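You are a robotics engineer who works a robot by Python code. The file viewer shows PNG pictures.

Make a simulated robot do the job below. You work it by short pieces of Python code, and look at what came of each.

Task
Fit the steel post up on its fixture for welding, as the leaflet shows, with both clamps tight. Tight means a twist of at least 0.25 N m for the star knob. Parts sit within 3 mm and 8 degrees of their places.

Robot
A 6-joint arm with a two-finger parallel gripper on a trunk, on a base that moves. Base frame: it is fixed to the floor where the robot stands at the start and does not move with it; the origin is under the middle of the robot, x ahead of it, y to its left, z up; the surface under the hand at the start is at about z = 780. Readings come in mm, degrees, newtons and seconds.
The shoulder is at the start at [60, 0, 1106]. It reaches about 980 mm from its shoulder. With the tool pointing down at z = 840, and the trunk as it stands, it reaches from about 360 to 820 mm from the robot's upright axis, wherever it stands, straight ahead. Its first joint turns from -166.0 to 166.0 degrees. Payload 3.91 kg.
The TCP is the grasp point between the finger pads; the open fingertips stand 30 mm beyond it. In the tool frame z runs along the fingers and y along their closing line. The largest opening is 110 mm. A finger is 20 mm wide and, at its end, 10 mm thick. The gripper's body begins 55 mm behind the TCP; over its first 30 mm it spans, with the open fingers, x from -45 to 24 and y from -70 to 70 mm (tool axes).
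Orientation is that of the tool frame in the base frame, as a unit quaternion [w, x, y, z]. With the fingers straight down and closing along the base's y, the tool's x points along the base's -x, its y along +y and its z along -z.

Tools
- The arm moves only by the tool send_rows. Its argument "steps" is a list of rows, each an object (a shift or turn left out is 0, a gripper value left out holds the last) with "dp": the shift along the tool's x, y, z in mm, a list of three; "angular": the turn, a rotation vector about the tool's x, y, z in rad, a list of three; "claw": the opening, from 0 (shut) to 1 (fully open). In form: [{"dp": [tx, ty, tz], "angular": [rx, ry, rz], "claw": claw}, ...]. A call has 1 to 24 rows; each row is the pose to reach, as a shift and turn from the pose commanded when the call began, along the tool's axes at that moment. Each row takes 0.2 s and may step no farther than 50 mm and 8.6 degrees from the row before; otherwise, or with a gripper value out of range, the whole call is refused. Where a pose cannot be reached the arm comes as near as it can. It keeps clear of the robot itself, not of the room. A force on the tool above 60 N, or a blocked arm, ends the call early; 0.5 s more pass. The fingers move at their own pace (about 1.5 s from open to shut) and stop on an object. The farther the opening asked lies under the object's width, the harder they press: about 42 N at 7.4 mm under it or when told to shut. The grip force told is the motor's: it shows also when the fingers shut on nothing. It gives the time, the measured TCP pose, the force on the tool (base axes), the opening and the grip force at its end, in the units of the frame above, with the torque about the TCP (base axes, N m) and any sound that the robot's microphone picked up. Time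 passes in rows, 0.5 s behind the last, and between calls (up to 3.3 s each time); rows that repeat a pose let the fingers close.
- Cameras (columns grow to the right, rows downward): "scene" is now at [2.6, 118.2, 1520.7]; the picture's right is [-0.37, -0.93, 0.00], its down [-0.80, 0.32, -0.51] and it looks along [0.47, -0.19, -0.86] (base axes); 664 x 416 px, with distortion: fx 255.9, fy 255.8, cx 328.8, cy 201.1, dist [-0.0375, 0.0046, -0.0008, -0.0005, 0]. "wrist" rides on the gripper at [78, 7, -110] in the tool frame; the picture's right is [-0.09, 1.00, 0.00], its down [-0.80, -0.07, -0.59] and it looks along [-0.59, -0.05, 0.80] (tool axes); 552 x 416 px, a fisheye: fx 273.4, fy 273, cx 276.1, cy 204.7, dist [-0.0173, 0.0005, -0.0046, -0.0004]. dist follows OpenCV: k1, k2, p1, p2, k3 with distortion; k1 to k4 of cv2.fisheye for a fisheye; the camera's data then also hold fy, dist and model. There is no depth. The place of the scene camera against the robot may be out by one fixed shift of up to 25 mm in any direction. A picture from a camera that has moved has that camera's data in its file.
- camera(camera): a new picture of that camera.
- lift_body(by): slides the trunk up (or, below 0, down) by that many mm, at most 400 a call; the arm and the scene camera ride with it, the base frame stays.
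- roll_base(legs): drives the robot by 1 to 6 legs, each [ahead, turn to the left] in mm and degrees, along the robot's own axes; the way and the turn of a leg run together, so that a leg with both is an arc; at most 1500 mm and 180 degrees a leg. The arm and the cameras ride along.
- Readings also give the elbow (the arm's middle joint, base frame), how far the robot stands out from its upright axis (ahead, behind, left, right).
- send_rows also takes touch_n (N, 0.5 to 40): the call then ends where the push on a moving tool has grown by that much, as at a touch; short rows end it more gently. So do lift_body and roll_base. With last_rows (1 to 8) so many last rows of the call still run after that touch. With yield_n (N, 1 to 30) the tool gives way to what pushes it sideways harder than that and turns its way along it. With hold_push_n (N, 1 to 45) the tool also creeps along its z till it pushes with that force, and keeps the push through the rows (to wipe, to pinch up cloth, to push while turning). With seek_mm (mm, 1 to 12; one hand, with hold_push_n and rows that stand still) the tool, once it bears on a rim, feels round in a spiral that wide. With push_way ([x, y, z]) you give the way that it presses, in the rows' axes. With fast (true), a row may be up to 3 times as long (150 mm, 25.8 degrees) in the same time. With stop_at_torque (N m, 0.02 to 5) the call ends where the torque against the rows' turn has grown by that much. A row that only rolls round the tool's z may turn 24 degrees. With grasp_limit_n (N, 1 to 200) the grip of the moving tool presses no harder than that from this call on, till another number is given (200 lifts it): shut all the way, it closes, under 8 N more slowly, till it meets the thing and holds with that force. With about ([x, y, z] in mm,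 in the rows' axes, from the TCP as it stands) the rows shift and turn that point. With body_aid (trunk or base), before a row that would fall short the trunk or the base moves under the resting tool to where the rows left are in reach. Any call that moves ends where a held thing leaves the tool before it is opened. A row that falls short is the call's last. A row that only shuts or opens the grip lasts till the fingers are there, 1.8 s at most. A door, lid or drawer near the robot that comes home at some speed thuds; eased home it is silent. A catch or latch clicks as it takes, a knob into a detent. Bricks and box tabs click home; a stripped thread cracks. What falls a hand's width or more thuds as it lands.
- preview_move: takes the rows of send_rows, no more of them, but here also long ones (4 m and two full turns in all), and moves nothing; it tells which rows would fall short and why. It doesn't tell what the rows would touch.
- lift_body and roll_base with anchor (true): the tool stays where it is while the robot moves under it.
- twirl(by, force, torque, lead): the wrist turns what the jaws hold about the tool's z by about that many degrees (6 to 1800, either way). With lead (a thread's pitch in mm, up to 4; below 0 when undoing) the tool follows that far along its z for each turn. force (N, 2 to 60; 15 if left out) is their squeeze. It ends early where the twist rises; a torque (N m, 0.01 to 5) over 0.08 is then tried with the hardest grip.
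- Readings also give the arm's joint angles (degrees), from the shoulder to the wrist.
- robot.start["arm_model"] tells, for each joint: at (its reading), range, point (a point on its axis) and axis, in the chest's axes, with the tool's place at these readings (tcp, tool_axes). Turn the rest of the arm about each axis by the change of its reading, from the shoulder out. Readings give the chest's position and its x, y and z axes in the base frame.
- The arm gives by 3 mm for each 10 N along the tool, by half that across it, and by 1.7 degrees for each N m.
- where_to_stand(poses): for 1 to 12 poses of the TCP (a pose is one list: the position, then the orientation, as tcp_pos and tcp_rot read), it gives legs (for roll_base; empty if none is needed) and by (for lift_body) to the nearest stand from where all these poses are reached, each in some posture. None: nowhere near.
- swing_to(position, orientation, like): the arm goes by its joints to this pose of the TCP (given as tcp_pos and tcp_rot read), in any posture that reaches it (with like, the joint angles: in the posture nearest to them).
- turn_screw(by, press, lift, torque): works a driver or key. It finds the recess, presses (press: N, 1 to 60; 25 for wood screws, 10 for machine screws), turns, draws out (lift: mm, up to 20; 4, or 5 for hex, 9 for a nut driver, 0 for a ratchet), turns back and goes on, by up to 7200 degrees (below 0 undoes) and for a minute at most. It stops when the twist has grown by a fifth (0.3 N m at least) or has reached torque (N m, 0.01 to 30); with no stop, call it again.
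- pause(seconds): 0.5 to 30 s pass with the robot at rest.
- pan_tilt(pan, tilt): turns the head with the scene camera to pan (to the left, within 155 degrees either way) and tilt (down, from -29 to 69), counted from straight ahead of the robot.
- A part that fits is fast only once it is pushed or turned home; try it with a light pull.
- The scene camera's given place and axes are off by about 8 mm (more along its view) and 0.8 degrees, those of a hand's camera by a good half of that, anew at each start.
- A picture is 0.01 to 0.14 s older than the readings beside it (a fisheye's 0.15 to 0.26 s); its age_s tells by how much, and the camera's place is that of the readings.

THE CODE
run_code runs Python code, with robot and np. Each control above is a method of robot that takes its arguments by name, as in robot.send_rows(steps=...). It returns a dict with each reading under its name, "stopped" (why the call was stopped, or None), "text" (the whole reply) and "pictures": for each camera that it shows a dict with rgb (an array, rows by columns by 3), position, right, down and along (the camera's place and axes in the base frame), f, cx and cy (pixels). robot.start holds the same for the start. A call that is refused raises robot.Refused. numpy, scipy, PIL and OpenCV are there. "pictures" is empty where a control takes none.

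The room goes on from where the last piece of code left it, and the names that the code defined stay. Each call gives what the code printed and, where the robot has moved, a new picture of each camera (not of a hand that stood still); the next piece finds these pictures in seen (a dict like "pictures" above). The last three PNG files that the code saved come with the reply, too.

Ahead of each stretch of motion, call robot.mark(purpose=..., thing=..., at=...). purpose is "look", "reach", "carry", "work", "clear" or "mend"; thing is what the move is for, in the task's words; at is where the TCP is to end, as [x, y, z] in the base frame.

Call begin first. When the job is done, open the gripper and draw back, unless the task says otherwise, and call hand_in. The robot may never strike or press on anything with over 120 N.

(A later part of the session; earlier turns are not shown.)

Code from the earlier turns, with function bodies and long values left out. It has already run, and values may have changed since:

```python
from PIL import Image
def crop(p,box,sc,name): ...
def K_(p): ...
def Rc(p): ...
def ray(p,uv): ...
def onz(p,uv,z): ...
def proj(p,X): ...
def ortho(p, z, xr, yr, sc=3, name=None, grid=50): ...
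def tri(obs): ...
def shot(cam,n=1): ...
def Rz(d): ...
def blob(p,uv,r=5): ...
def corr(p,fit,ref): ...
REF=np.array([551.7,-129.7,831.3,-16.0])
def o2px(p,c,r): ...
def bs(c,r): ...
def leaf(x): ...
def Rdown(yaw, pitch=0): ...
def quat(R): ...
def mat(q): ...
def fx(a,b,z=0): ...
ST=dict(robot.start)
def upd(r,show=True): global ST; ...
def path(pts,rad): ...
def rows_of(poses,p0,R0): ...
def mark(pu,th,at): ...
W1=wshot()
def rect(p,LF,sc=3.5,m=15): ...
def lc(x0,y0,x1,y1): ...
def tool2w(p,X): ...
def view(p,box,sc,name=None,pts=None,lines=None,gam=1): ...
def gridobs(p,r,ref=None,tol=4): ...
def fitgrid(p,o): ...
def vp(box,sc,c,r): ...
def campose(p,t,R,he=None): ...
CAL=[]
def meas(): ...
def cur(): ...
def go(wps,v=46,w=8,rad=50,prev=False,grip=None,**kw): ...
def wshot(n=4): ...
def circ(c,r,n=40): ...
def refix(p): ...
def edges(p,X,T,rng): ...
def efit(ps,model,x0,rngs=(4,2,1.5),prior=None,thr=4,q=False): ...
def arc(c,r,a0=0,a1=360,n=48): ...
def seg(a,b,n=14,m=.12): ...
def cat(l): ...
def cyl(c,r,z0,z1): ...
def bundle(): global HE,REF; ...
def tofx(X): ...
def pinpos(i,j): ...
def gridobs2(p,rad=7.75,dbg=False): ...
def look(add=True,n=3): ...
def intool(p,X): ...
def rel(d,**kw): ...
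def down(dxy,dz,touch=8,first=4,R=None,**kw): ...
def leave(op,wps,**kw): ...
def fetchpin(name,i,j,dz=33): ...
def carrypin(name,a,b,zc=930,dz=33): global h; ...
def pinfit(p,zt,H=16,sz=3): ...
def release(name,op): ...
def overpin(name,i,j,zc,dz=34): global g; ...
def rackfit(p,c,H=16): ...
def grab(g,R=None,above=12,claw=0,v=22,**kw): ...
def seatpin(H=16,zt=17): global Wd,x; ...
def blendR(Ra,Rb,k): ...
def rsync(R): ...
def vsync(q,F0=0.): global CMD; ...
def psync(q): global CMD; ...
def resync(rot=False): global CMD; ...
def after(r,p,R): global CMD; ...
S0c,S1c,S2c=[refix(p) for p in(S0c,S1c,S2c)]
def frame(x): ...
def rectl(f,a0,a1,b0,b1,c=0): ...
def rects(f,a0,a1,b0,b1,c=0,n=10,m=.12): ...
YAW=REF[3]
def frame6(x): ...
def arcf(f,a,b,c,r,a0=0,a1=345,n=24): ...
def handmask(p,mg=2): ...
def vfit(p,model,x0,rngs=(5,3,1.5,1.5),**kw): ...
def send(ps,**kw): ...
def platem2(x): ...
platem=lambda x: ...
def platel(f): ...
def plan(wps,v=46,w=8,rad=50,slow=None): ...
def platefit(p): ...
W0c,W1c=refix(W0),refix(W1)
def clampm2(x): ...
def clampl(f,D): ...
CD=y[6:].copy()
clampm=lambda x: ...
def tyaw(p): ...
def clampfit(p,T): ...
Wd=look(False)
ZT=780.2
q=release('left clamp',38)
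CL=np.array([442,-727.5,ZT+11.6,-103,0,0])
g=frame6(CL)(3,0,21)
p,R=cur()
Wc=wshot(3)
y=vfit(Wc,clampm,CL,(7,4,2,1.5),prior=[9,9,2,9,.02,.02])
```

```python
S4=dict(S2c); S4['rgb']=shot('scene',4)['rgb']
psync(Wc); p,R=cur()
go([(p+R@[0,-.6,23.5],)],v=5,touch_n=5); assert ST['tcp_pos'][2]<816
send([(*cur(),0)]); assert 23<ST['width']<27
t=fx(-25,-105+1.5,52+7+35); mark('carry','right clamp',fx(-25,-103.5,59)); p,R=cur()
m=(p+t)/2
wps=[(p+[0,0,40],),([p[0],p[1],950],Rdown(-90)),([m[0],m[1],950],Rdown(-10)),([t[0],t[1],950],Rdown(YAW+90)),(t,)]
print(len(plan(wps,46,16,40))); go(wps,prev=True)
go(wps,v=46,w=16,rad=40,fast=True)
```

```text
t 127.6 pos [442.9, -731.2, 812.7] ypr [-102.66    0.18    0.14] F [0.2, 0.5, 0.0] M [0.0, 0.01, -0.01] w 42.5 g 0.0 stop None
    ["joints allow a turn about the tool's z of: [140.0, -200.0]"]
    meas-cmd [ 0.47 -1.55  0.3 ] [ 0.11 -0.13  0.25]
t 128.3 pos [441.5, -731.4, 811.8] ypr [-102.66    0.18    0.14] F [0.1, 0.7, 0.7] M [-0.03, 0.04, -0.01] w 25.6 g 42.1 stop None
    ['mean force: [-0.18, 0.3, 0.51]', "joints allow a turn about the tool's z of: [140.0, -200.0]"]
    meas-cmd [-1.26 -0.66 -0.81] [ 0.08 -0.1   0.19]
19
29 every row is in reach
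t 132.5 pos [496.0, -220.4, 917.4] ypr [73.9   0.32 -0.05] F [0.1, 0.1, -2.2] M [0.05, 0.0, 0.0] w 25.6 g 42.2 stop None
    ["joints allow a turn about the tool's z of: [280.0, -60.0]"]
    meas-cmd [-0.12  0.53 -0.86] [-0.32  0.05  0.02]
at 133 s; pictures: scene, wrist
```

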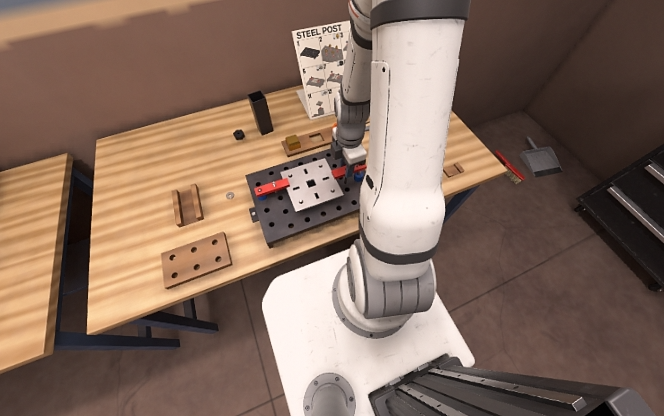

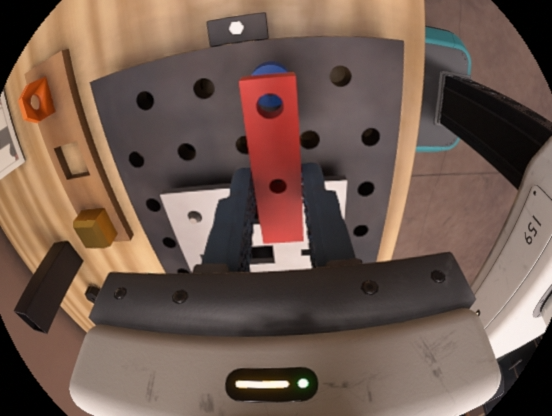

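```python
Wc=look(); x=clampfit(Wc,[1.5,0,23])
view(Wc,(130,0,430,270),4,'a.png',lines=clampl(frame6(x),CD)+[circ(fx(-25,-105,52),3),circ(fx(-25,-150,37),3),circ(fx(-25,-150,24),14)]);
```

```text
refix 10 [-0.14 -0.22  0.3   0.06  0.04  0.04] 0.04
vis tcp [ 495.86 -220.62  917.7 ] fx [ -25.34 -103.27   93.44] ypr [73.92  0.26 -0.01] cmd [ 496.04 -220.56  917.66]
efit [ 495.57 -221.59  896.11   73.7     0.03    0.76] res 0.03 n [93]
tool [ 0.91  0.02 21.59] fx [ -25.35 -104.28   71.85] heel [ -25.49 -149.28   72.45]
at 133 s; pictures: a.png
```

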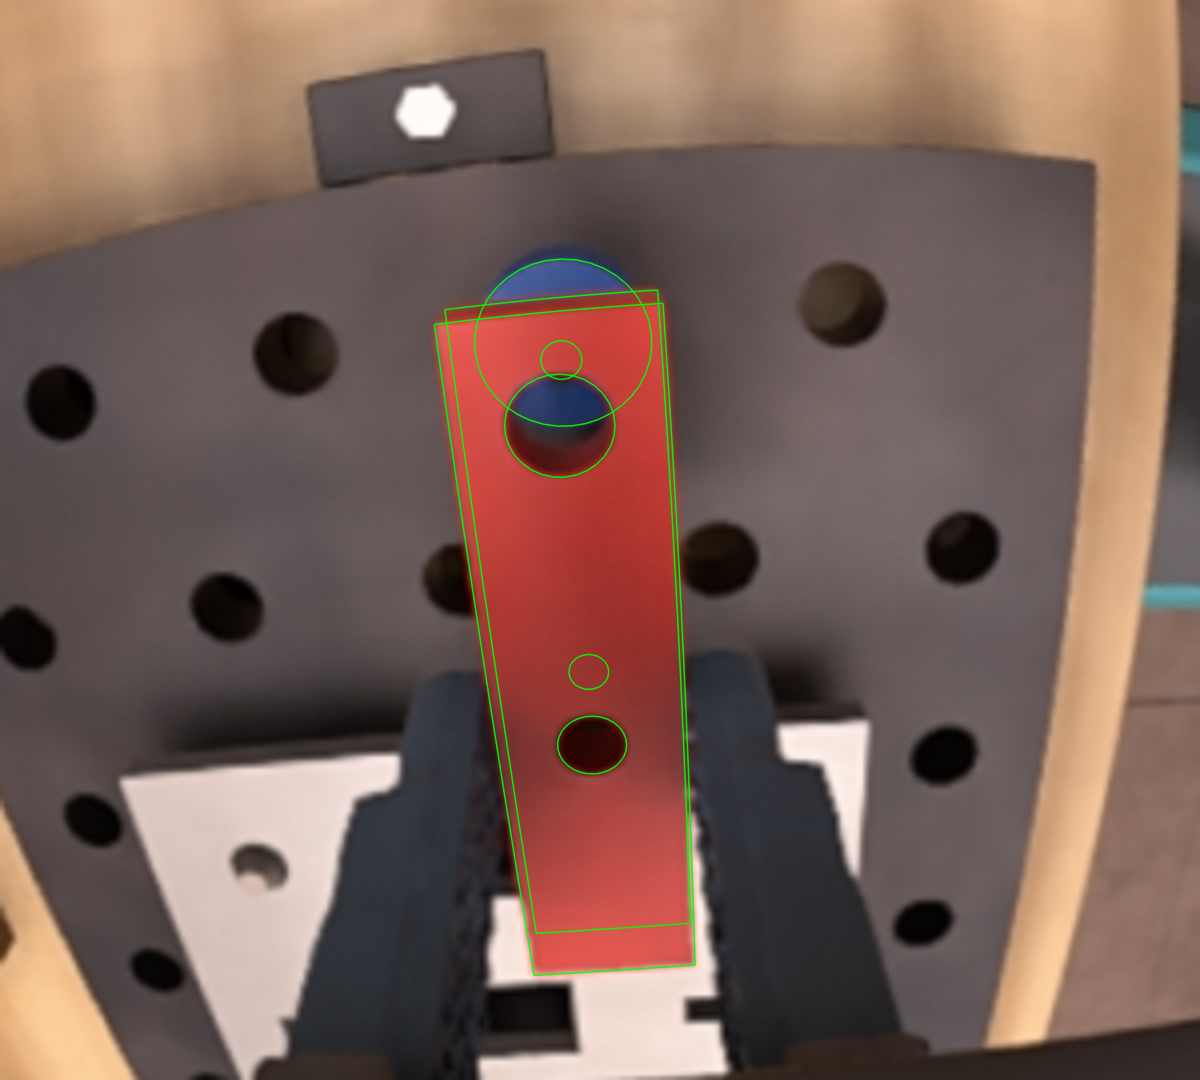

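```python
psync(Wc); d=(fx(-25,-105)-x[:3])[:2]*.7
down(d,x[2]-fx(0,0,36)[2]+2.5,touch=8,first=3)
Wd=look(False); x=clampfit(Wd,[.9,0,21.6])
```

```text
t 134.5 pos [497.1, -222.4, 894.6] ypr [73.9   0.32 -0.05] F [-0.6, 1.4, -1.1] M [0.0, -0.04, -0.02] w 25.6 g 41.3 stop stopped in row 7: the force on the tool changed by as much as was asked; the commanded pose now lies on the row's line, as far along as the tool got
    ["joints allow a turn about the tool's z of: [280.0, -60.0]", "stopped in row 7: the force on the tool changed by as much as was asked; the commanded pose now lies on the row's line, as far along as the tool got"]
refix 9 [-0.7   0.13 -0.72  0.05  0.03 -0.  ] 0.04
vis tcp [ 496.4  -222.27  893.88] fx [ -24.36 -104.7    69.62] ypr [73.9   0.24  0.04] cmd [ 497.1 -222.4  894.6]
efit [ 496.12 -223.23  872.25   73.64   -0.03    0.59] res 0.18 n [91]
tool [ 0.91 -0.01 21.63] fx [ -24.36 -105.71   47.99] heel [ -24.55 -150.7    48.46]
at 134 s; pictures: scene, wrist
```

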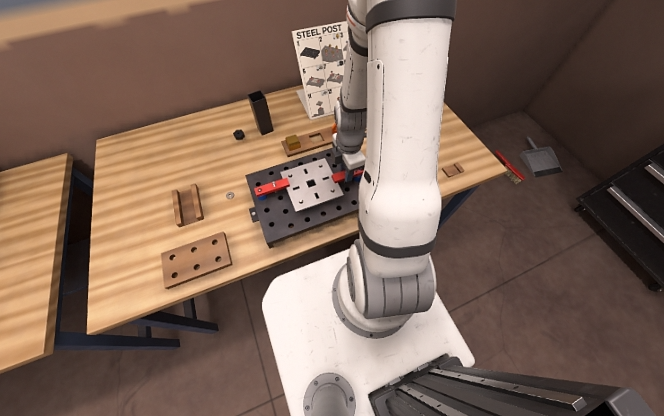

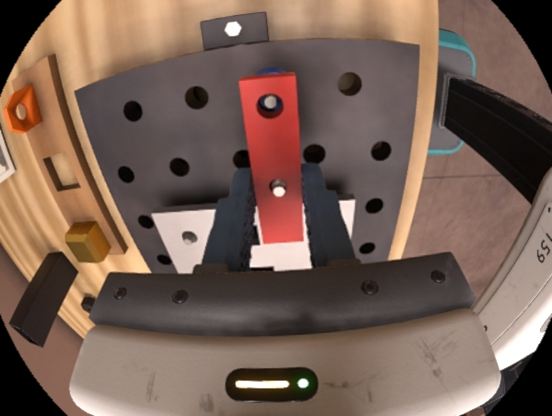

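```python
psync(Wd); p,R=cur(); d=np.r_[(fx(-25,-105)-x[:3])[:2],0]; mark('work','right clamp',fx(-25,-104,58))
send([(p+d*k,R,None) for k in(.3,.6,.9,1.1,1.2,1.2,1.2,1.2)],hold_push_n=4)
Wd=look(False); x=clampfit(Wd,[.9,0,21.6])
```

```text
t 136.3 pos [496.4, -221.7, 890.3] ypr [73.9   0.32 -0.05] F [-0.6, 0.8, -2.2] M [0.02, -0.02, -0.01] w 25.6 g 42.0 stop None
    ['mean force: [-0.03, -0.23, -2.37]', "joints allow a turn about the tool's z of: [280.0, -60.0]"]
refix 10 [-0.44  0.65  1.01  0.08  0.03 -0.01] 0.04
vis tcp [ 495.96 -221.05  891.31] fx [ -25.12 -103.66   67.05] ypr [73.89  0.18 -0.01] cmd [ 496.4 -221.7  890.3]
efit [ 495.63 -221.98  869.66   73.7    -0.07    0.46] res 0.11 n [85]
tool [ 0.91  0.06 21.65] fx [ -25.17 -104.64   45.4 ] heel [ -25.31 -149.64   45.77]
at 136 s; pictures: scene, wrist
```

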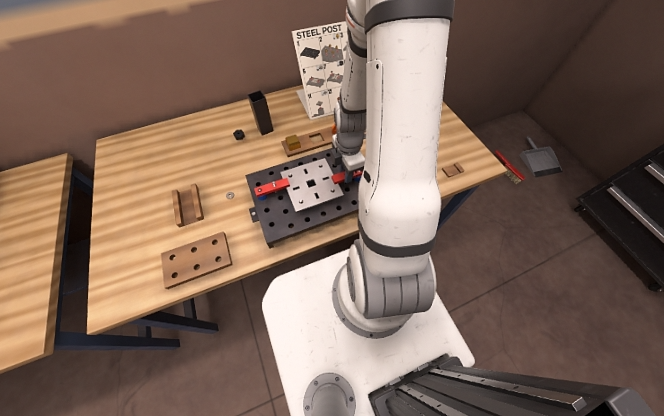

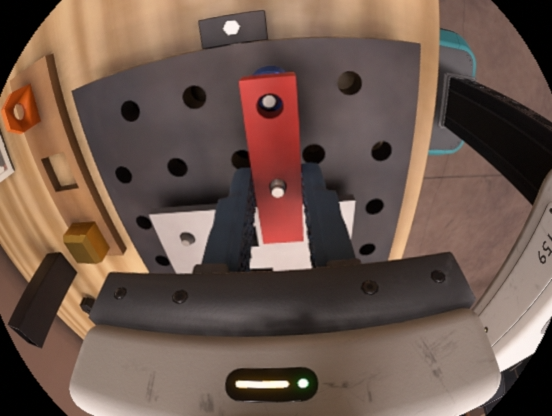

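```python
psync(Wd); rel([0,0,-11.5],v=5,touch_n=9)
Wd=look(False); x=clampfit(Wd,[.9,0,21.6])
bundle()
print([ (i,np.round(tofx(p['tcp']))) for i,p in enumerate(CAL)])
Wr=refix(CAL[11]); Wl=refix(CAL[13]); W1c=refix(W1); S2c=refix(S2c)
for p,u,q,u2 in[(Wr,(107.5,73.5),W1c,(326.5,85)),(Wl,(386,205),S2c,(229.7,195.2))]:
    c=onz(p,u,783); w_=efit(p,lambda x:cat([arc([*x[:2],783],x[2]),arc([*x[:2],783],x[3],n=24)]),[*c[:2],12,4.3],(4,2,1.5)); print(onz(q,u2,783))
    view(p,(int(u[0])-25,int(u[1])-25,int(u[0])+25,int(u[1])+25),16,'a.png' if p is Wr else 'b.png',lines=[circ([*w_[:2],783],w_[2]),circ([*w_[:2],783],w_[3]),circ([*w_[:2],780],w_[2])])
```

```text
t 137.9 pos [496.8, -221.3, 882.2] ypr [73.9   0.32 -0.05] F [0.2, -0.5, -2.0] M [0.04, 0.05, -0.01] w 25.6 g 42.2 stop stopped in row 4: the force on the tool changed by as much as was asked; the commanded pose now lies on the row's line, as far along as the tool got
    ["joints allow a turn about the tool's z of: [280.0, -60.0]", "stopped in row 4: the force on the tool changed by as much as was asked; the commanded pose now lies on the row's line, as far along as the tool got"]
refix 6 [-0.48  0.11 -0.5  -0.    0.03 -0.01] 0.06
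vis tcp [ 496.32 -221.19  881.7 ] fx [ -24.74 -103.69   57.44] ypr [73.87  0.27 -0.02] cmd [ 496.8 -221.3  882.2]
efit [ 495.98 -222.29  860.45   73.68    0.01    0.87] res 0.02 n [92]
tool [ 1.05  0.03 21.25] fx [ -24.76 -104.84   36.2 ] heel [ -24.91 -149.84   36.88]
x [   2.64   -0.25    6.41   -0.      0.04    0.16  548.81 -128.41  824.15  -16.13    9.61   29.24    0.81] 
sd [0.28 0.17 0.62 0.03 0.04 0.05 0.26 0.2  0.62 0.04 0.15 0.53 0.18]
[[ 0.22 -0.08  1.69  0.02  0.   -0.03]
 [ 0.42  0.27 -0.21  0.02 -0.03  0.01]
 [-0.16 -0.27  0.59  0.01 -0.05 -0.06]
 [-0.19 -0.11  0.1   0.03  0.02  0.04]]
[(0, array([-153., -275.,  260.])), (1, array([-106., -354.,  259.])), (2, array([-114.,  317.,   68.])), (3, array([-106.,  319.,    4.])), (4, array([ 52., -50.,  53.])), (5, array([ 51., -50.,  31.])), (6, array([-51., -49.,  52.])), (7, array([52., 49., 54.])), (8, array([-110.,  440.,   40.])), (9, array([-51.,  48.,  55.])), (10, array([-53., 320.,  45.])), (11, array([ -25., -149.,   53.])), (12, array([-54., 377.,  45.])), (13, array([ 25., 154.,  53.])), (14, array([ 23., 149.,  53.])), (15, array([ -1., -47.,  58.])), (16, array([228., 188.,  14.])), (17, array([25., 86., 94.])), (18, array([ -25., -103.,   93.]))]
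refix 12 [-0.38 -0.92  1.43  0.   -0.08  0.01] 0.04
refix 13 [ 0.39 -0.33 -0.47 -0.    0.02  0.1 ] 0.03
refix 28 [ 0.29  0.46 -0.05 -0.08  0.03 -0.11] 0.04
refix 29 [ 0.07  0.11  0.15  0.    0.02 -0.01] 0.05
efit [ 372.84 -369.58   12.41    4.72] res 0.2 n [72]
[ 373.87 -369.21  783.  ]
efit [712.84  83.57  13.17   4.52] res 0.21 n [66]
[710.89  82.72 783.  ]
at 138 s; pictures: scene, wrist, a.png, b.png
```

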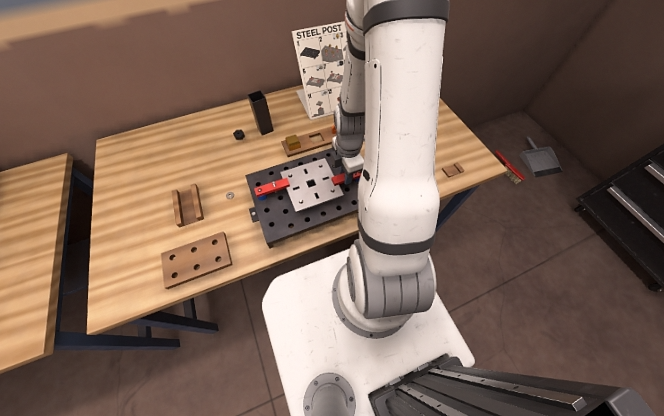

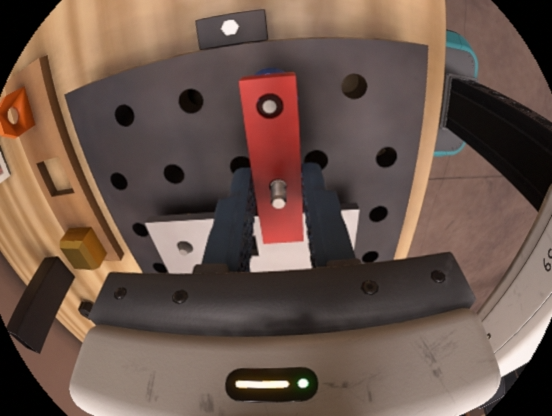

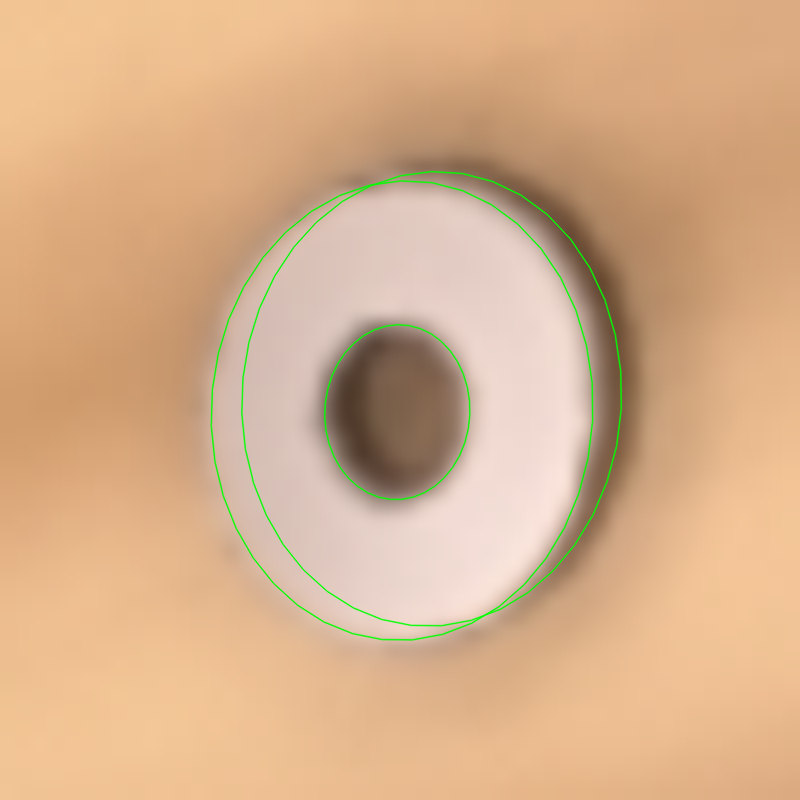

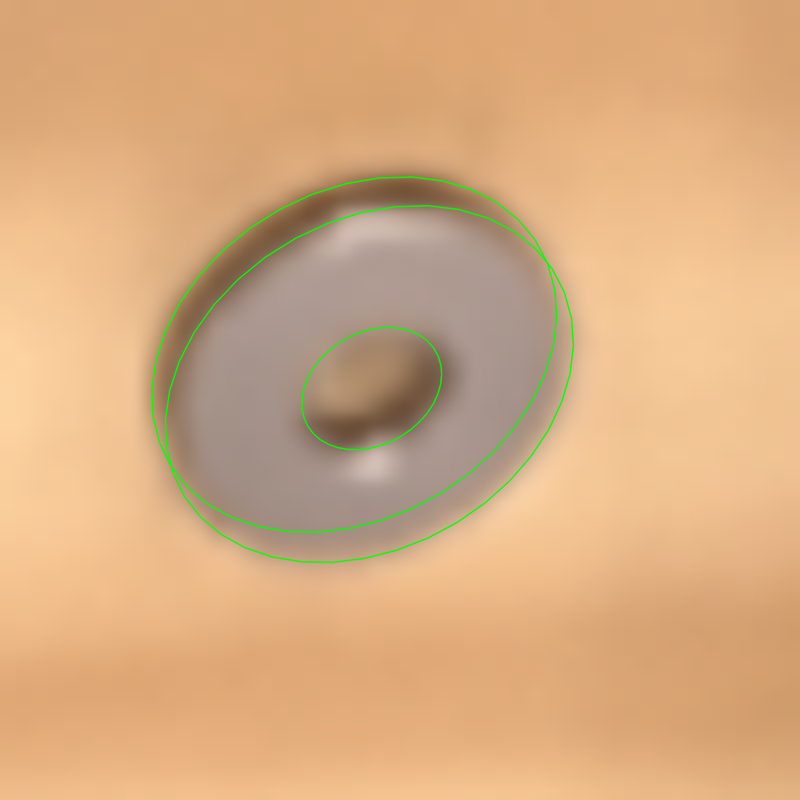

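```python
YAW=REF[3]
q=release('right clamp',38)
g=np.array([373,-369.5,810.5]); mark('reach','right washer',g); p,R=cur()
go([([p[0],p[1],935],None,38),([g[0],g[1],925],Rdown(10),40),([g[0],g[1],828],None,40)],rad=35,w=8.4)
```

```text
t 138.4 pos [496.3, -221.3, 881.3] ypr [73.9   0.32 -0.05] F [0.1, -0.2, -0.2] M [0.0, -0.02, 0.01] w 37.7 g 0.1 stop None
    ['mean force: [-0.03, 0.36, -0.66]', "joints allow a turn about the tool's z of: [280.0, -60.0]"]
    meas-cmd [-0.5  0.  -0.9] [-0.1   0.01  0.01]
refix 6 [-0.67  0.68  0.16  0.05  0.    0.01] 0.04
vis tcp [ 495.63 -220.62  881.46] fx [ -25.48 -103.36   57.3 ] ypr [73.91  0.22 -0.01] cmd [ 496.45 -221.3   881.57]
t 141.7 pos [372.8, -369.0, 829.3] ypr [ 9.98 -0.13  0.22] F [0.3, 0.5, -0.8] M [-0.01, -0.01, 0.02] w 40.9 g 0.0 stop None
    ["joints allow a turn about the tool's z of: [250.0, -100.0]"]
    meas-cmd [-0.2  0.5  1.3] [ 0.24 -0.09 -0.02]
at 142 s; pictures: scene, wrist
```

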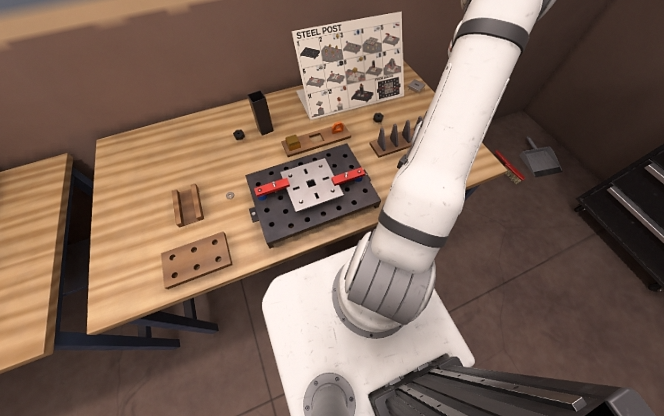

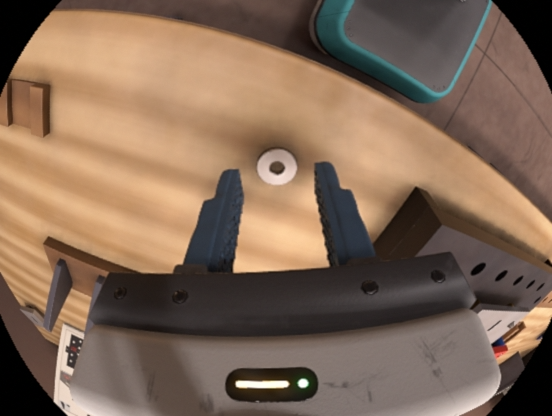

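```python
Wc=look()
y=vfit(Wc,lambda x:cat([arc(x[:3],x[3]),arc(x[:3],x[4],n=24)]),[373,-369.5,784,12.6,4.7],(7,4,2,1.5),prior=[9,9,.1,1,1]); print(intool(Wc,y[:3]))
view(Wc,(210,110,350,230),7,'a.png',lines=[circ(y[:3],y[3]),circ(y[:3],y[4]),circ(y[:3]-[0,0,4],y[3])]);
```

```text
few holes 0
efit [ 373.49 -369.25  784.     12.44    4.74] res 0.21 n [72]
[-0.5  -0.53 45.3 ]
at 142 s; pictures: a.png
```

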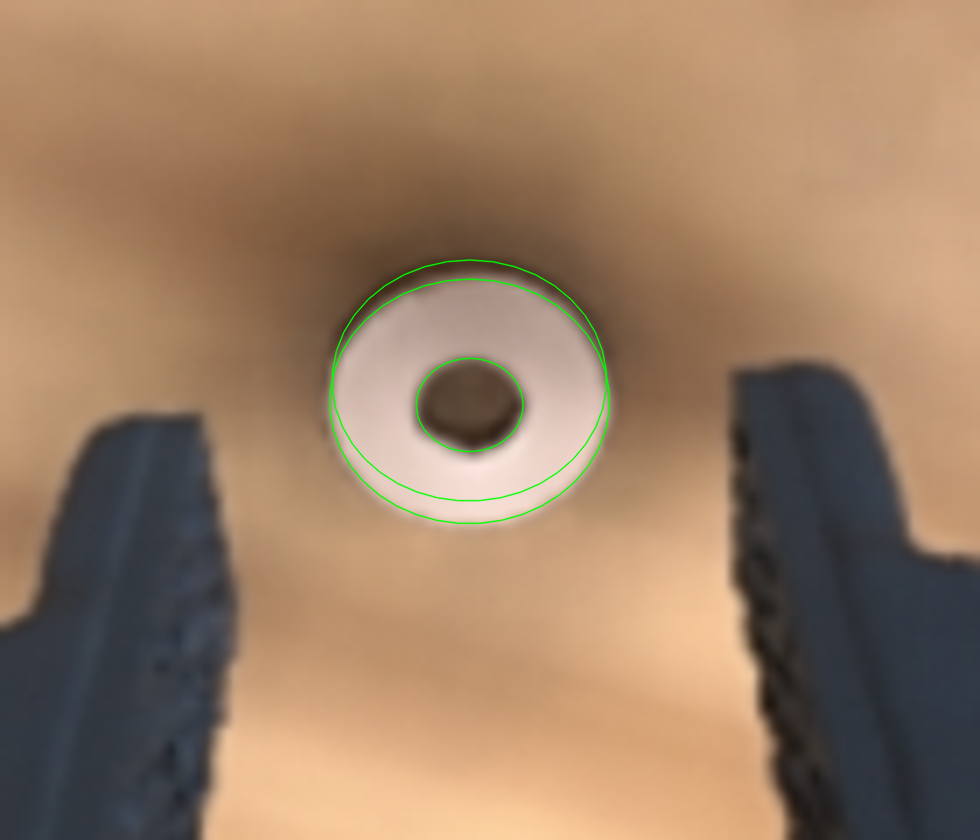

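```python
psync(Wc); rel([0,0,-22.5],v=4,touch_n=3)
send([(*cur(),0)])
Wd=wshot(3)
def washfit(p,T=(0,0,26.5),sz=.3):
    y=vfit(p,lambda x:cat([arc(x[:3],x[3],n=72),arc(x[:3],x[4],n=36)]),[*tool2w(p,T),12.5,4.75],(5,3,1.5,1.5),prior=[9,9,sz,.3,.3]); print('tool',intool(p,y[:3]),'fx',tofx(y[:3])); return y
y=washfit(Wd)
view(Wd,(210,120,350,240),7,'a.png',lines=[circ(y[:3],y[3]),circ(y[:3],y[4]),circ(y[:3]-[0,0,4],y[3])]);
```

```text
t 143.7 pos [373.0, -369.6, 809.7] ypr [ 9.98 -0.12  0.1 ] F [0.1, -0.9, 0.4] M [-0.06, 0.01, 0.0] w 40.9 g 0.1 stop stopped in row 7: the force on the tool changed by as much as was asked; the commanded pose now lies on the row's line, as far along as the tool got
    ["joints allow a turn about the tool's z of: [250.0, -100.0]", "stopped in row 7: the force on the tool changed by as much as was asked; the commanded pose now lies on the row's line, as far along as the tool got"]
t 144.4 pos [373.0, -368.6, 808.9] ypr [ 9.98 -0.12  0.1 ] F [-0.2, -1.3, 0.1] M [0.0, -0.01, 0.01] w 24.7 g 42.0 stop None
    ['mean force: [0.42, -0.36, 0.72]', "joints allow a turn about the tool's z of: [250.0, -100.0]"]
    meas-cmd [ 0.   1.  -0.8] [ 0.05 -0.06 -0.01]
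efit [ 373.94 -368.44  782.42   12.99    4.79] res 0.24 n [80]
tool [-0.89 -0.06 26.49] fx [-101.32 -279.16  -41.74]
at 144 s; pictures: scene, wrist, a.png
```

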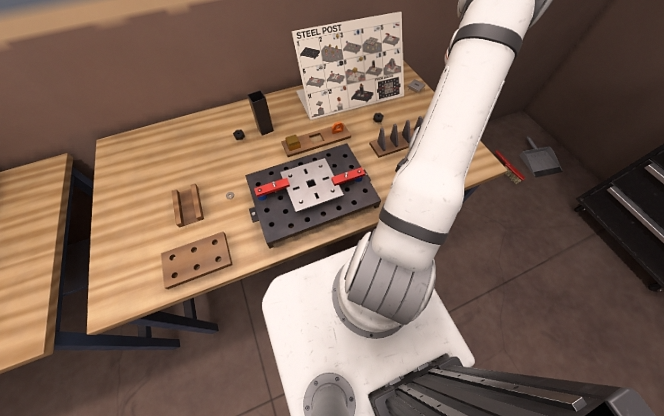

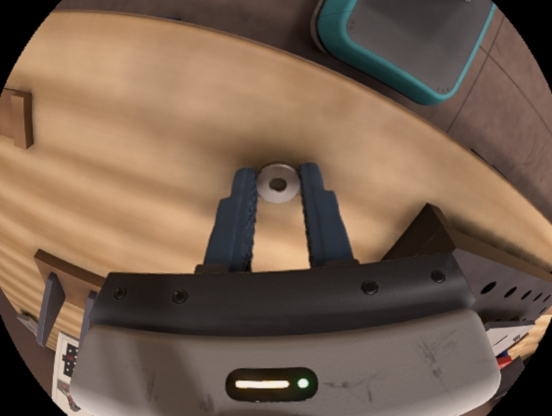

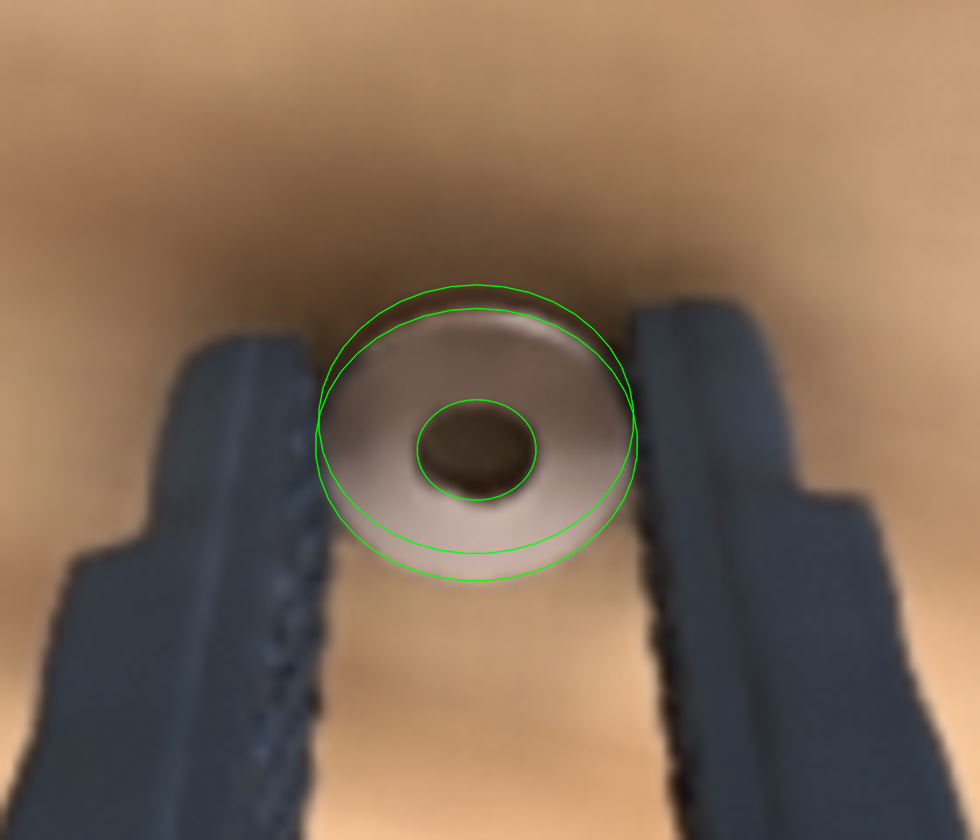

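```python
def carry(name,tp,T,yaw,zc,final,rad=35,**kw):
    # tp: where the part's point goes; T: that point in the tool
    R=Rdown(yaw); t=np.array(tp)-R@np.array(T,float); mark('carry',name,t-[0,0,final]); p,_=cur()
    return go([([p[0],p[1],zc],),([t[0],t[1],zc],R),(t,)],rad=rad,**kw)
WT=intool(Wd,y[:3])
carry('right washer',fx(-25,-105,52+6+4),WT,0,935,22)
```

```text
t 146.9 pos [495.5, -224.9, 914.3] ypr [ 0.11 -0.    0.23] F [-0.1, -0.4, -0.2] M [-0.02, 0.02, 0.03] w 24.7 g 42.2 stop None
    ["joints allow a turn about the tool's z of: [200.0, -140.0]"]
    meas-cmd [ 0.76 -2.62  1.66] [0.23 0.   0.11]
at 147 s; pictures: scene, wrist
```

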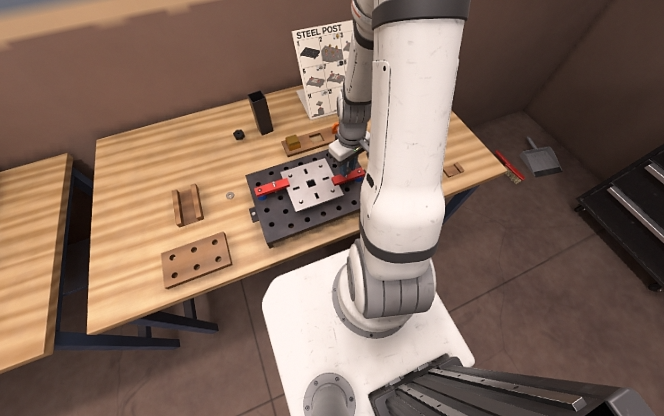

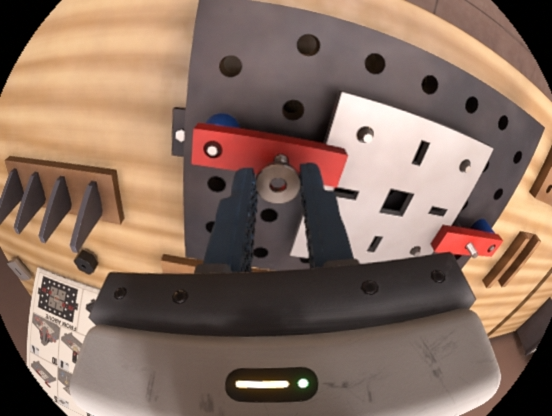

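```python
Wc=look(); y=washfit(Wc)
view(Wc,(210,110,350,230),7,'a.png',lines=[circ(y[:3],y[3]),circ(y[:3],y[4]),circ(y[:3]-[0,0,4],y[3]),circ(fx(-25,-105,52),3)]);
```

```text
refix 11 [-0.1   0.34  0.6   0.04 -0.   -0.02] 0.04
vis tcp [ 495.4  -224.56  914.9 ] fx [ -24.61 -107.21   90.74] ypr [ 0.01 -0.04  0.28] cmd [ 495.27 -224.11  913.8 ]
efit [ 496.59 -224.44  888.42   12.99    5.01] res 0.24 n [83]
tool [-1.18 -0.   26.48] fx [ -23.49 -106.75   64.26]
at 147 s; pictures: a.png
```

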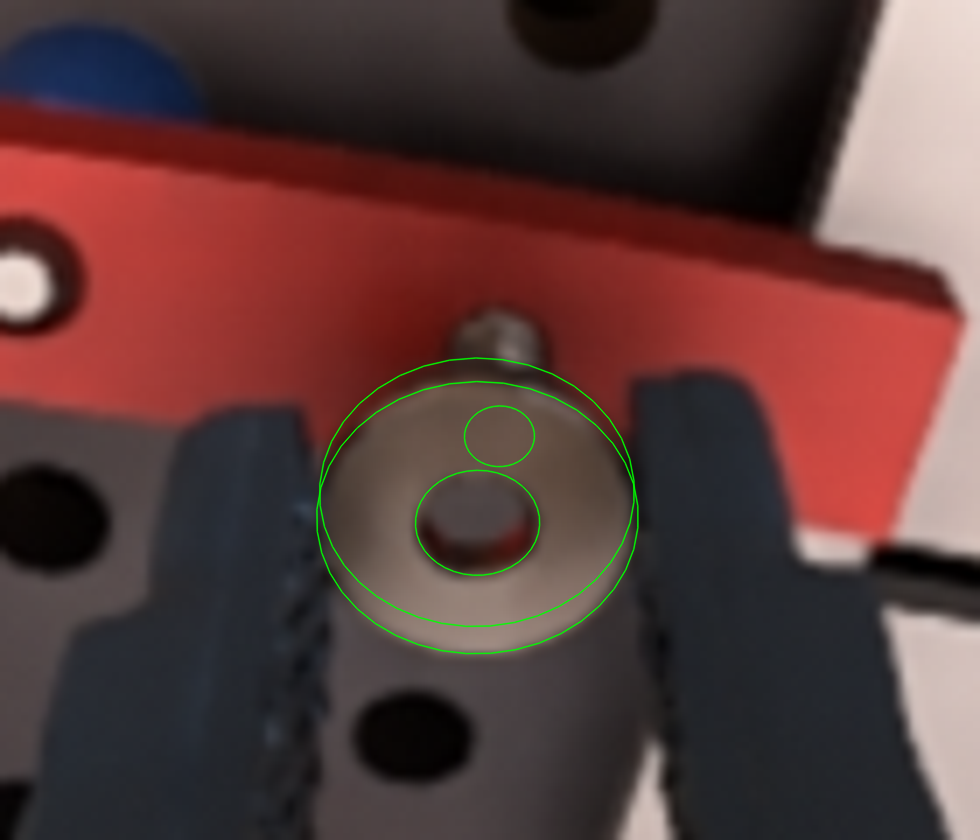

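```python
def nudge(d,dz,R=None):
    p,R0=cur(); d=np.array([d[0],d[1],0.]); R=R0 if R is None else R
    return send([(p+d*.7-[0,0,dz*.4],R,None),(p+d-[0,0,dz*.8],R,None),(p+d-[0,0,dz],R,None)])
def setwasher(a,b):
    global y,Wd
    psync(Wc); nudge((fx(a,b)-y[:3])*.7,tofx(y[:3])[2]-59)
    Wd=look(False); y=washfit(Wd); e=(fx(a,b)-y[:3])[:2]; assert np.linalg.norm(e)<2.5
    psync(Wd); down(e*.8,tofx(y[:3])[2]-40+2,touch=4,first=.5)
    Wd=look(False); y=washfit(Wd)
setwasher(-25,-105)
view(Wd,(210,110,350,230),7,'a.png',lines=[circ(y[:3],y[3]),circ(y[:3],y[4]),circ(fx(-25,-105,52),3)]);
```

```text
t 147.9 pos [495.0, -221.2, 907.9] ypr [ 0.11 -0.    0.23] F [0.6, -0.4, -0.8] M [0.03, 0.02, -0.01] w 24.7 g 41.9 stop None
    ["joints allow a turn about the tool's z of: [200.0, -140.0]"]
    meas-cmd [ 0.28  1.89 -1.73] [ 0.17 -0.    0.09]
refix 9 [-0.66 -0.66 -0.11  0.05  0.01 -0.03] 0.03
vis tcp [ 494.34 -221.86  907.79] fx [ -26.38 -104.9    83.64] ypr [0.04 0.05 0.26] cmd [ 494.92 -221.77  908.42]
efit [ 495.51 -221.67  881.31   12.97    4.98] res 0.27 n [83]
tool [-1.2   0.07 26.48] fx [ -25.3  -104.39   57.16]
t 149.7 pos [494.7, -221.7, 891.7] ypr [ 0.11 -0.    0.11] F [0.3, 0.9, 1.6] M [0.0, 0.01, 0.0] w 24.7 g 42.6 stop stopped in row 6: the force on the tool changed by as much as was asked; the commanded pose now lies on the row's line, as far along as the tool got
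    ["joints allow a turn about the tool's z of: [200.0, -140.0]", "stopped in row 6: the force on the tool changed by as much as was asked; the commanded pose now lies on the row's line, as far along as the tool got"]
refix 7 [-0.03 -0.35 -1.1   0.   -0.05 -0.1 ] 0.04
vis tcp [ 494.67 -222.05  890.6 ] fx [ -26.   -105.     66.45] ypr [ 0.04 -0.06  0.15] cmd [ 494.7 -221.7  891.7]
efit [ 495.68 -222.08  864.12   13.02    4.65] res 0.24 n [79]
tool [-0.98 -0.09 26.49] fx [ -25.02 -104.73   39.96]
at 150 s; pictures: scene, wrist, a.png
```

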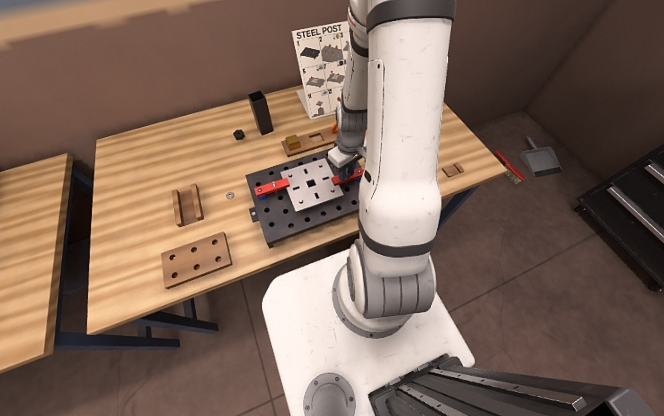

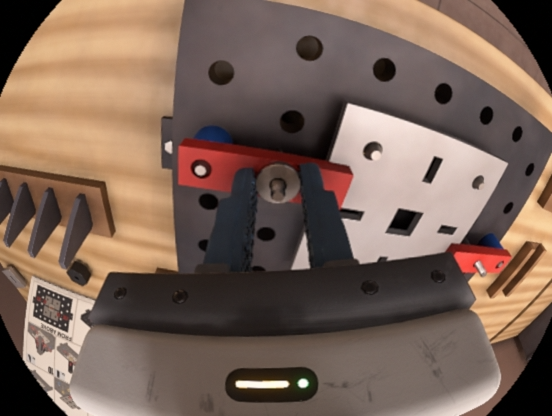

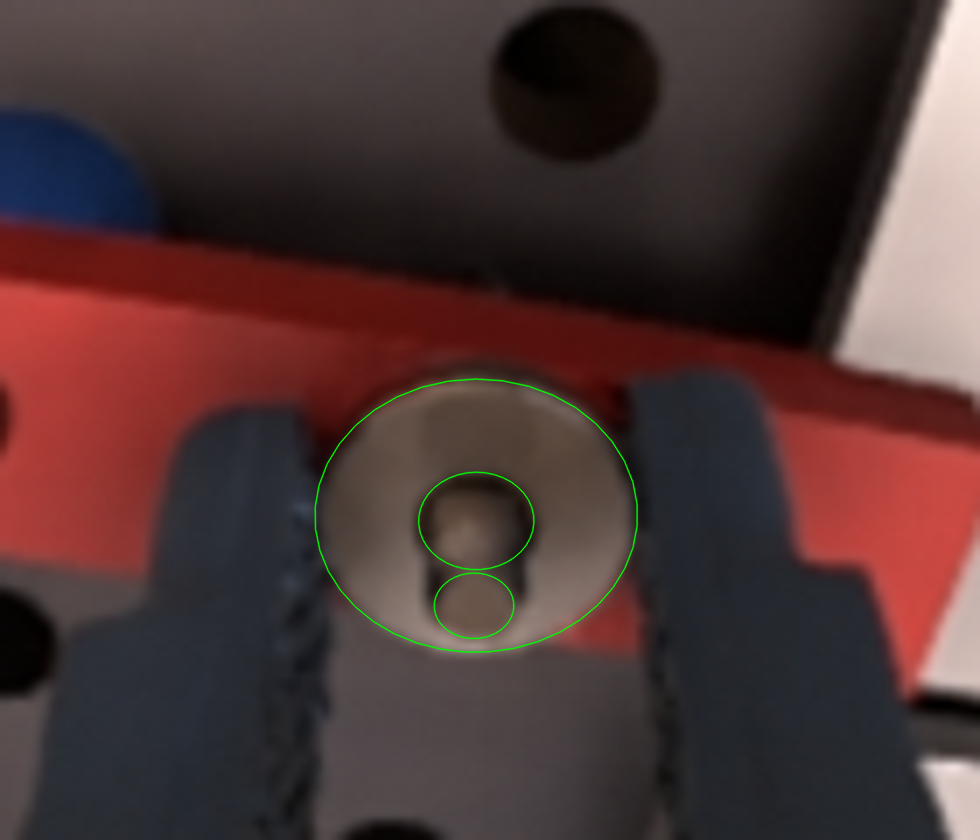

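```python
q=release('right washer',38)
g=np.array([712,83.3,810]); mark('reach','left washer',g); p,R=cur()
go([([p[0],p[1],940],None,38),([g[0],g[1],930],Rdown(0),40),([g[0],g[1],828],None,40)],rad=40)
```

```text
t 150.5 pos [494.8, -221.6, 891.7] ypr [ 0.11 -0.    0.11] F [0.8, 0.8, 1.3] M [0.01, 0.03, 0.0] w 38.1 g 0.2 stop None
    ['mean force: [0.08, 0.14, 0.62]', "joints allow a turn about the tool's z of: [200.0, -140.0]"]
    meas-cmd [0.1 0.1 0. ] [ 0.01 -0.    0.05]
refix 6 [-0.16 -0.39 -0.91 -0.04 -0.02 -0.1 ] 0.04
vis tcp [ 494.64 -221.99  890.79] fx [ -26.05 -104.94   66.63] ypr [ 0.04 -0.03  0.1 ] cmd [ 494.77 -221.63  891.7 ]
t 154.0 pos [713.3, 81.5, 827.6] ypr [ 0.11 -0.    0.11] F [0.0, 0.1, -0.3] M [0.01, -0.01, 0.01] w 38.4 g 0.1 stop None
    ["joints allow a turn about the tool's z of: [160.0, -180.0]"]
    meas-cmd [ 1.3 -1.8 -0.4] [0.11 0.   0.11]
at 154 s; pictures: scene, wrist
```

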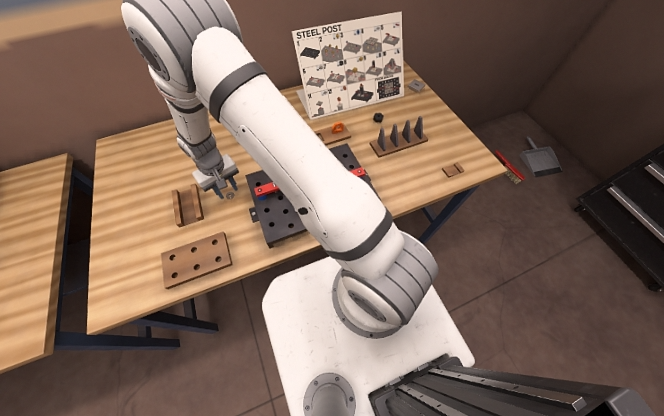

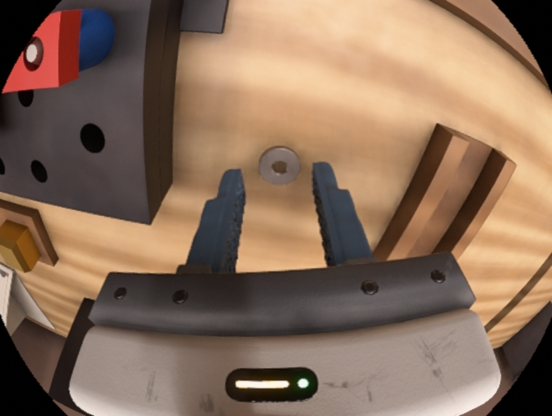

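```python
Wc=look()
y=vfit(Wc,lambda x:cat([arc(x[:3],x[3]),arc(x[:3],x[4],n=24)]),[712,83.3,783.5,12.9,4.8],(7,4,2,1.5),prior=[9,9,.1,1,1]); print(intool(Wc,y[:3]))
view(Wc,(210,110,350,230),6,'a.png',lines=[circ(y[:3],y[3]),circ(y[:3],y[4]),circ(y[:3]-[0,0,4],y[3])]);
```

```text
few holes 1
efit [712.76  82.62 783.5   13.14   4.52] res 0.25 n [65]
[ 0.54  0.97 44.1 ]
at 154 s; pictures: a.png
```

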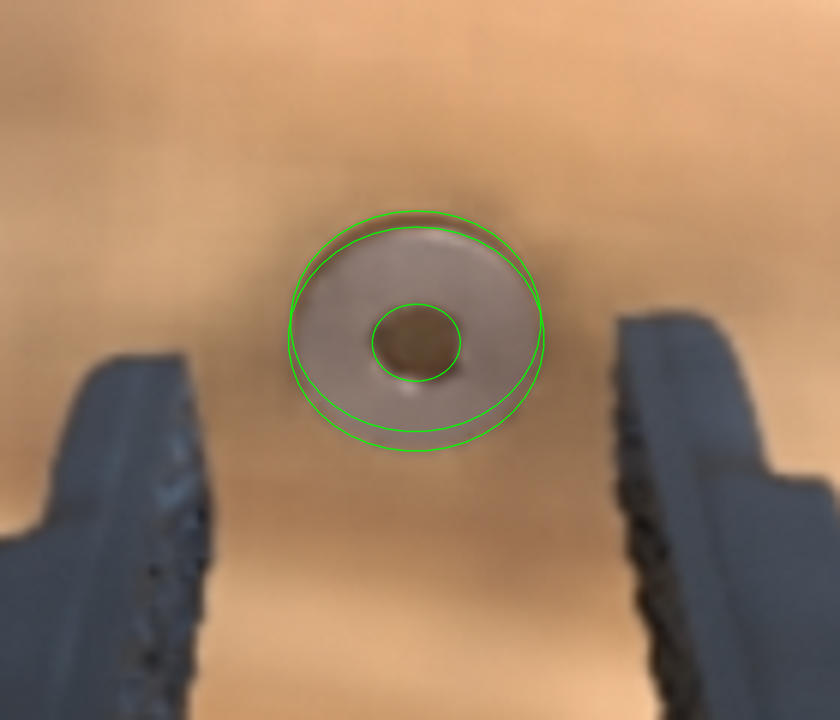

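```python
psync(Wc); rel([0,.5,-21.5],v=4,touch_n=3); assert ST['tcp_pos'][2]<812
send([(*cur(),0)]); assert 23<ST['width']<27
Wd=wshot(3); y=washfit(Wd); WT=intool(Wd,y[:3])
carry('left washer',fx(25,105,52+6+4),WT,0,935,22)
```

```text
t 156.0 pos [713.0, 82.9, 808.9] ypr [ 0.11 -0.    0.11] F [-1.2, -0.1, 1.2] M [-0.04, 0.0, 0.02] w 41.2 g 0.2 stop stopped in row 7: the force on the tool changed by as much as was asked; the commanded pose now lies on the row's line, as far along as the tool got
    ["joints allow a turn about the tool's z of: [160.0, -180.0]", "stopped in row 7: the force on the tool changed by as much as was asked; the commanded pose now lies on the row's line, as far along as the tool got"]
t 156.7 pos [712.8, 81.5, 808.9] ypr [ 0.11 -0.    0.11] F [-0.7, -1.1, -0.5] M [-0.03, 0.02, 0.0] w 24.7 g 42.0 stop None
    ['mean force: [0.36, -0.24, 0.97]', "joints allow a turn about the tool's z of: [160.0, -180.0]"]
    meas-cmd [-0.2 -1.4  0. ] [0.06 0.   0.06]
efit [712.98  81.13 782.41  13.16   4.45] res 0.23 n [72]
tool [-0.17 -0.38 26.49] fx [ 99.5  246.89 -41.75]
t 159.0 pos [601.7, -33.3, 912.9] ypr [-0.46  0.    0.  ] F [0.1, 0.6, -0.5] M [0.0, 0.0, -0.01] w 24.7 g 41.9 stop None
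    ["joints allow a turn about the tool's z of: [170.0, -170.0]"]
    meas-cmd [-0.13  0.81  0.25] [ 0.    0.   -0.46]
at 159 s; pictures: scene, wrist
```

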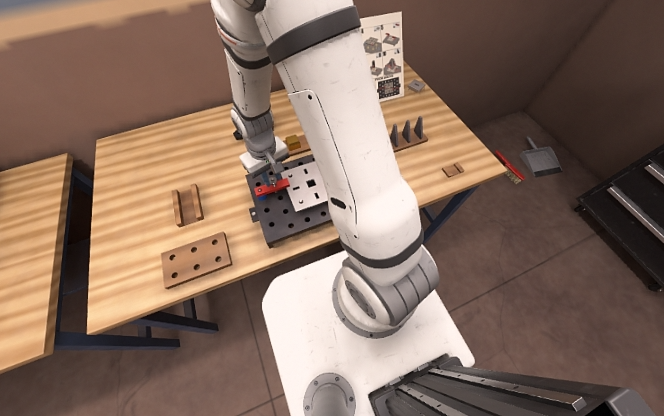

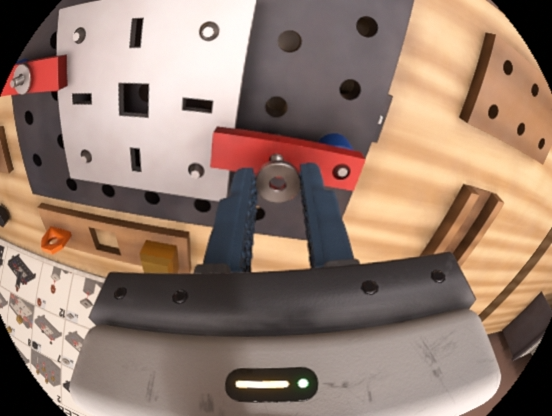

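```python
Wc=look(); y=washfit(Wc)
view(Wc,(210,110,350,230),6,'a.png',lines=[circ(y[:3],y[3]),circ(y[:3],y[4]),circ(y[:3]-[0,0,4],y[3]),circ(fx(25,105,52),3)]);
```

```text
refix 7 [ 0.62 -0.31  1.93 -0.13 -0.06  0.01] 0.04
vis tcp [602.32 -33.61 914.83] fx [ 25.07 105.94  90.68] ypr [-0.46 -0.05 -0.19] cmd [601.74 -33.54 912.82]
efit [602.67 -33.72 888.34  13.12   4.64] res 0.25 n [82]
tool [-0.33 -0.03 26.49] fx [ 25.44 105.93  64.19]
at 159 s; pictures: a.png
```

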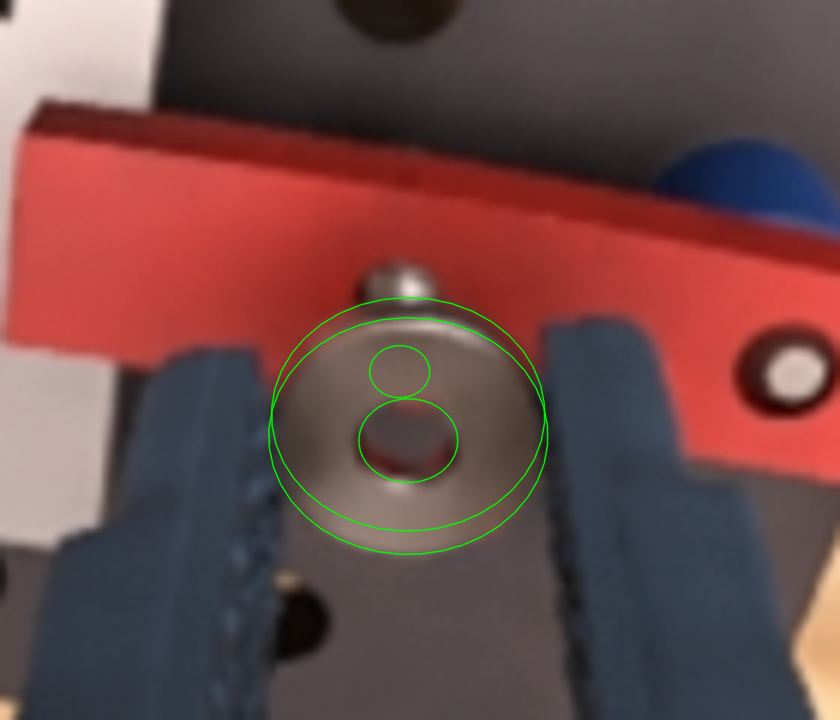

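```python
psync(Wc); down((fx(25,105)-y[:3])*.6,tofx(y[:3])[2]-40+2,touch=4,first=3)
Wd=look(False); y=washfit(Wd)
pk=[refix(CAL[i]) for i in(4,17,19)]
def around(p,X,r,sc,**kw):
    u=np.round(proj(p,X)[0]).astype(int); return view(p,(u[0]-r,u[1]-r,u[0]+r,u[1]+r),sc,**kw)
K1=np.array([918,-67,795.]);K2=np.array([672,-540,795.])
Image.fromarray(np.vstack([np.hstack([around(p,K2,20,10,gam=.5) for p in(W1c,W0c,pk[0],pk[2])]),np.hstack([around(p,K1,20,10,gam=.5) for p in(W1c,S2c,pk[1],S0c)])])).save('a.png')
```

```text
t 160.3 pos [600.4, -33.1, 906.6] ypr [-0.46  0.    0.  ] F [0.5, -0.6, 0.3] M [-0.07, -0.04, 0.02] w 24.7 g 42.3 stop stopped in row 4: the force on the tool changed by as much as was asked; the commanded pose now lies on the row's line, as far along as the tool got
    ["joints allow a turn about the tool's z of: [170.0, -170.0]", "stopped in row 4: the force on the tool changed by as much as was asked; the commanded pose now lies on the row's line, as far along as the tool got"]
refix 4 [ 0.87 -0.58 -0.12 -0.01 -0.06 -0.08] 0.03
vis tcp [601.27 -33.68 906.48] fx [ 24.08 105.57  82.33] ypr [-0.5  -0.06 -0.06] cmd [600.4 -33.1 906.6]
efit [601.6  -33.77 879.99  13.09   4.77] res 0.19 n [80]
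tool [-0.3  -0.05 26.49] fx [ 24.42 105.58  55.84]
refix 15 [-0.37  0.21  0.56  0.01  0.02 -0.  ] 0.03
refix 10 [-0.17 -0.32  0.62  0.04 -0.06 -0.07] 0.05
refix 11 [-0.1   0.34  0.6   0.04 -0.   -0.02] 0.04
at 160 s; pictures: scene, wrist, a.png
```

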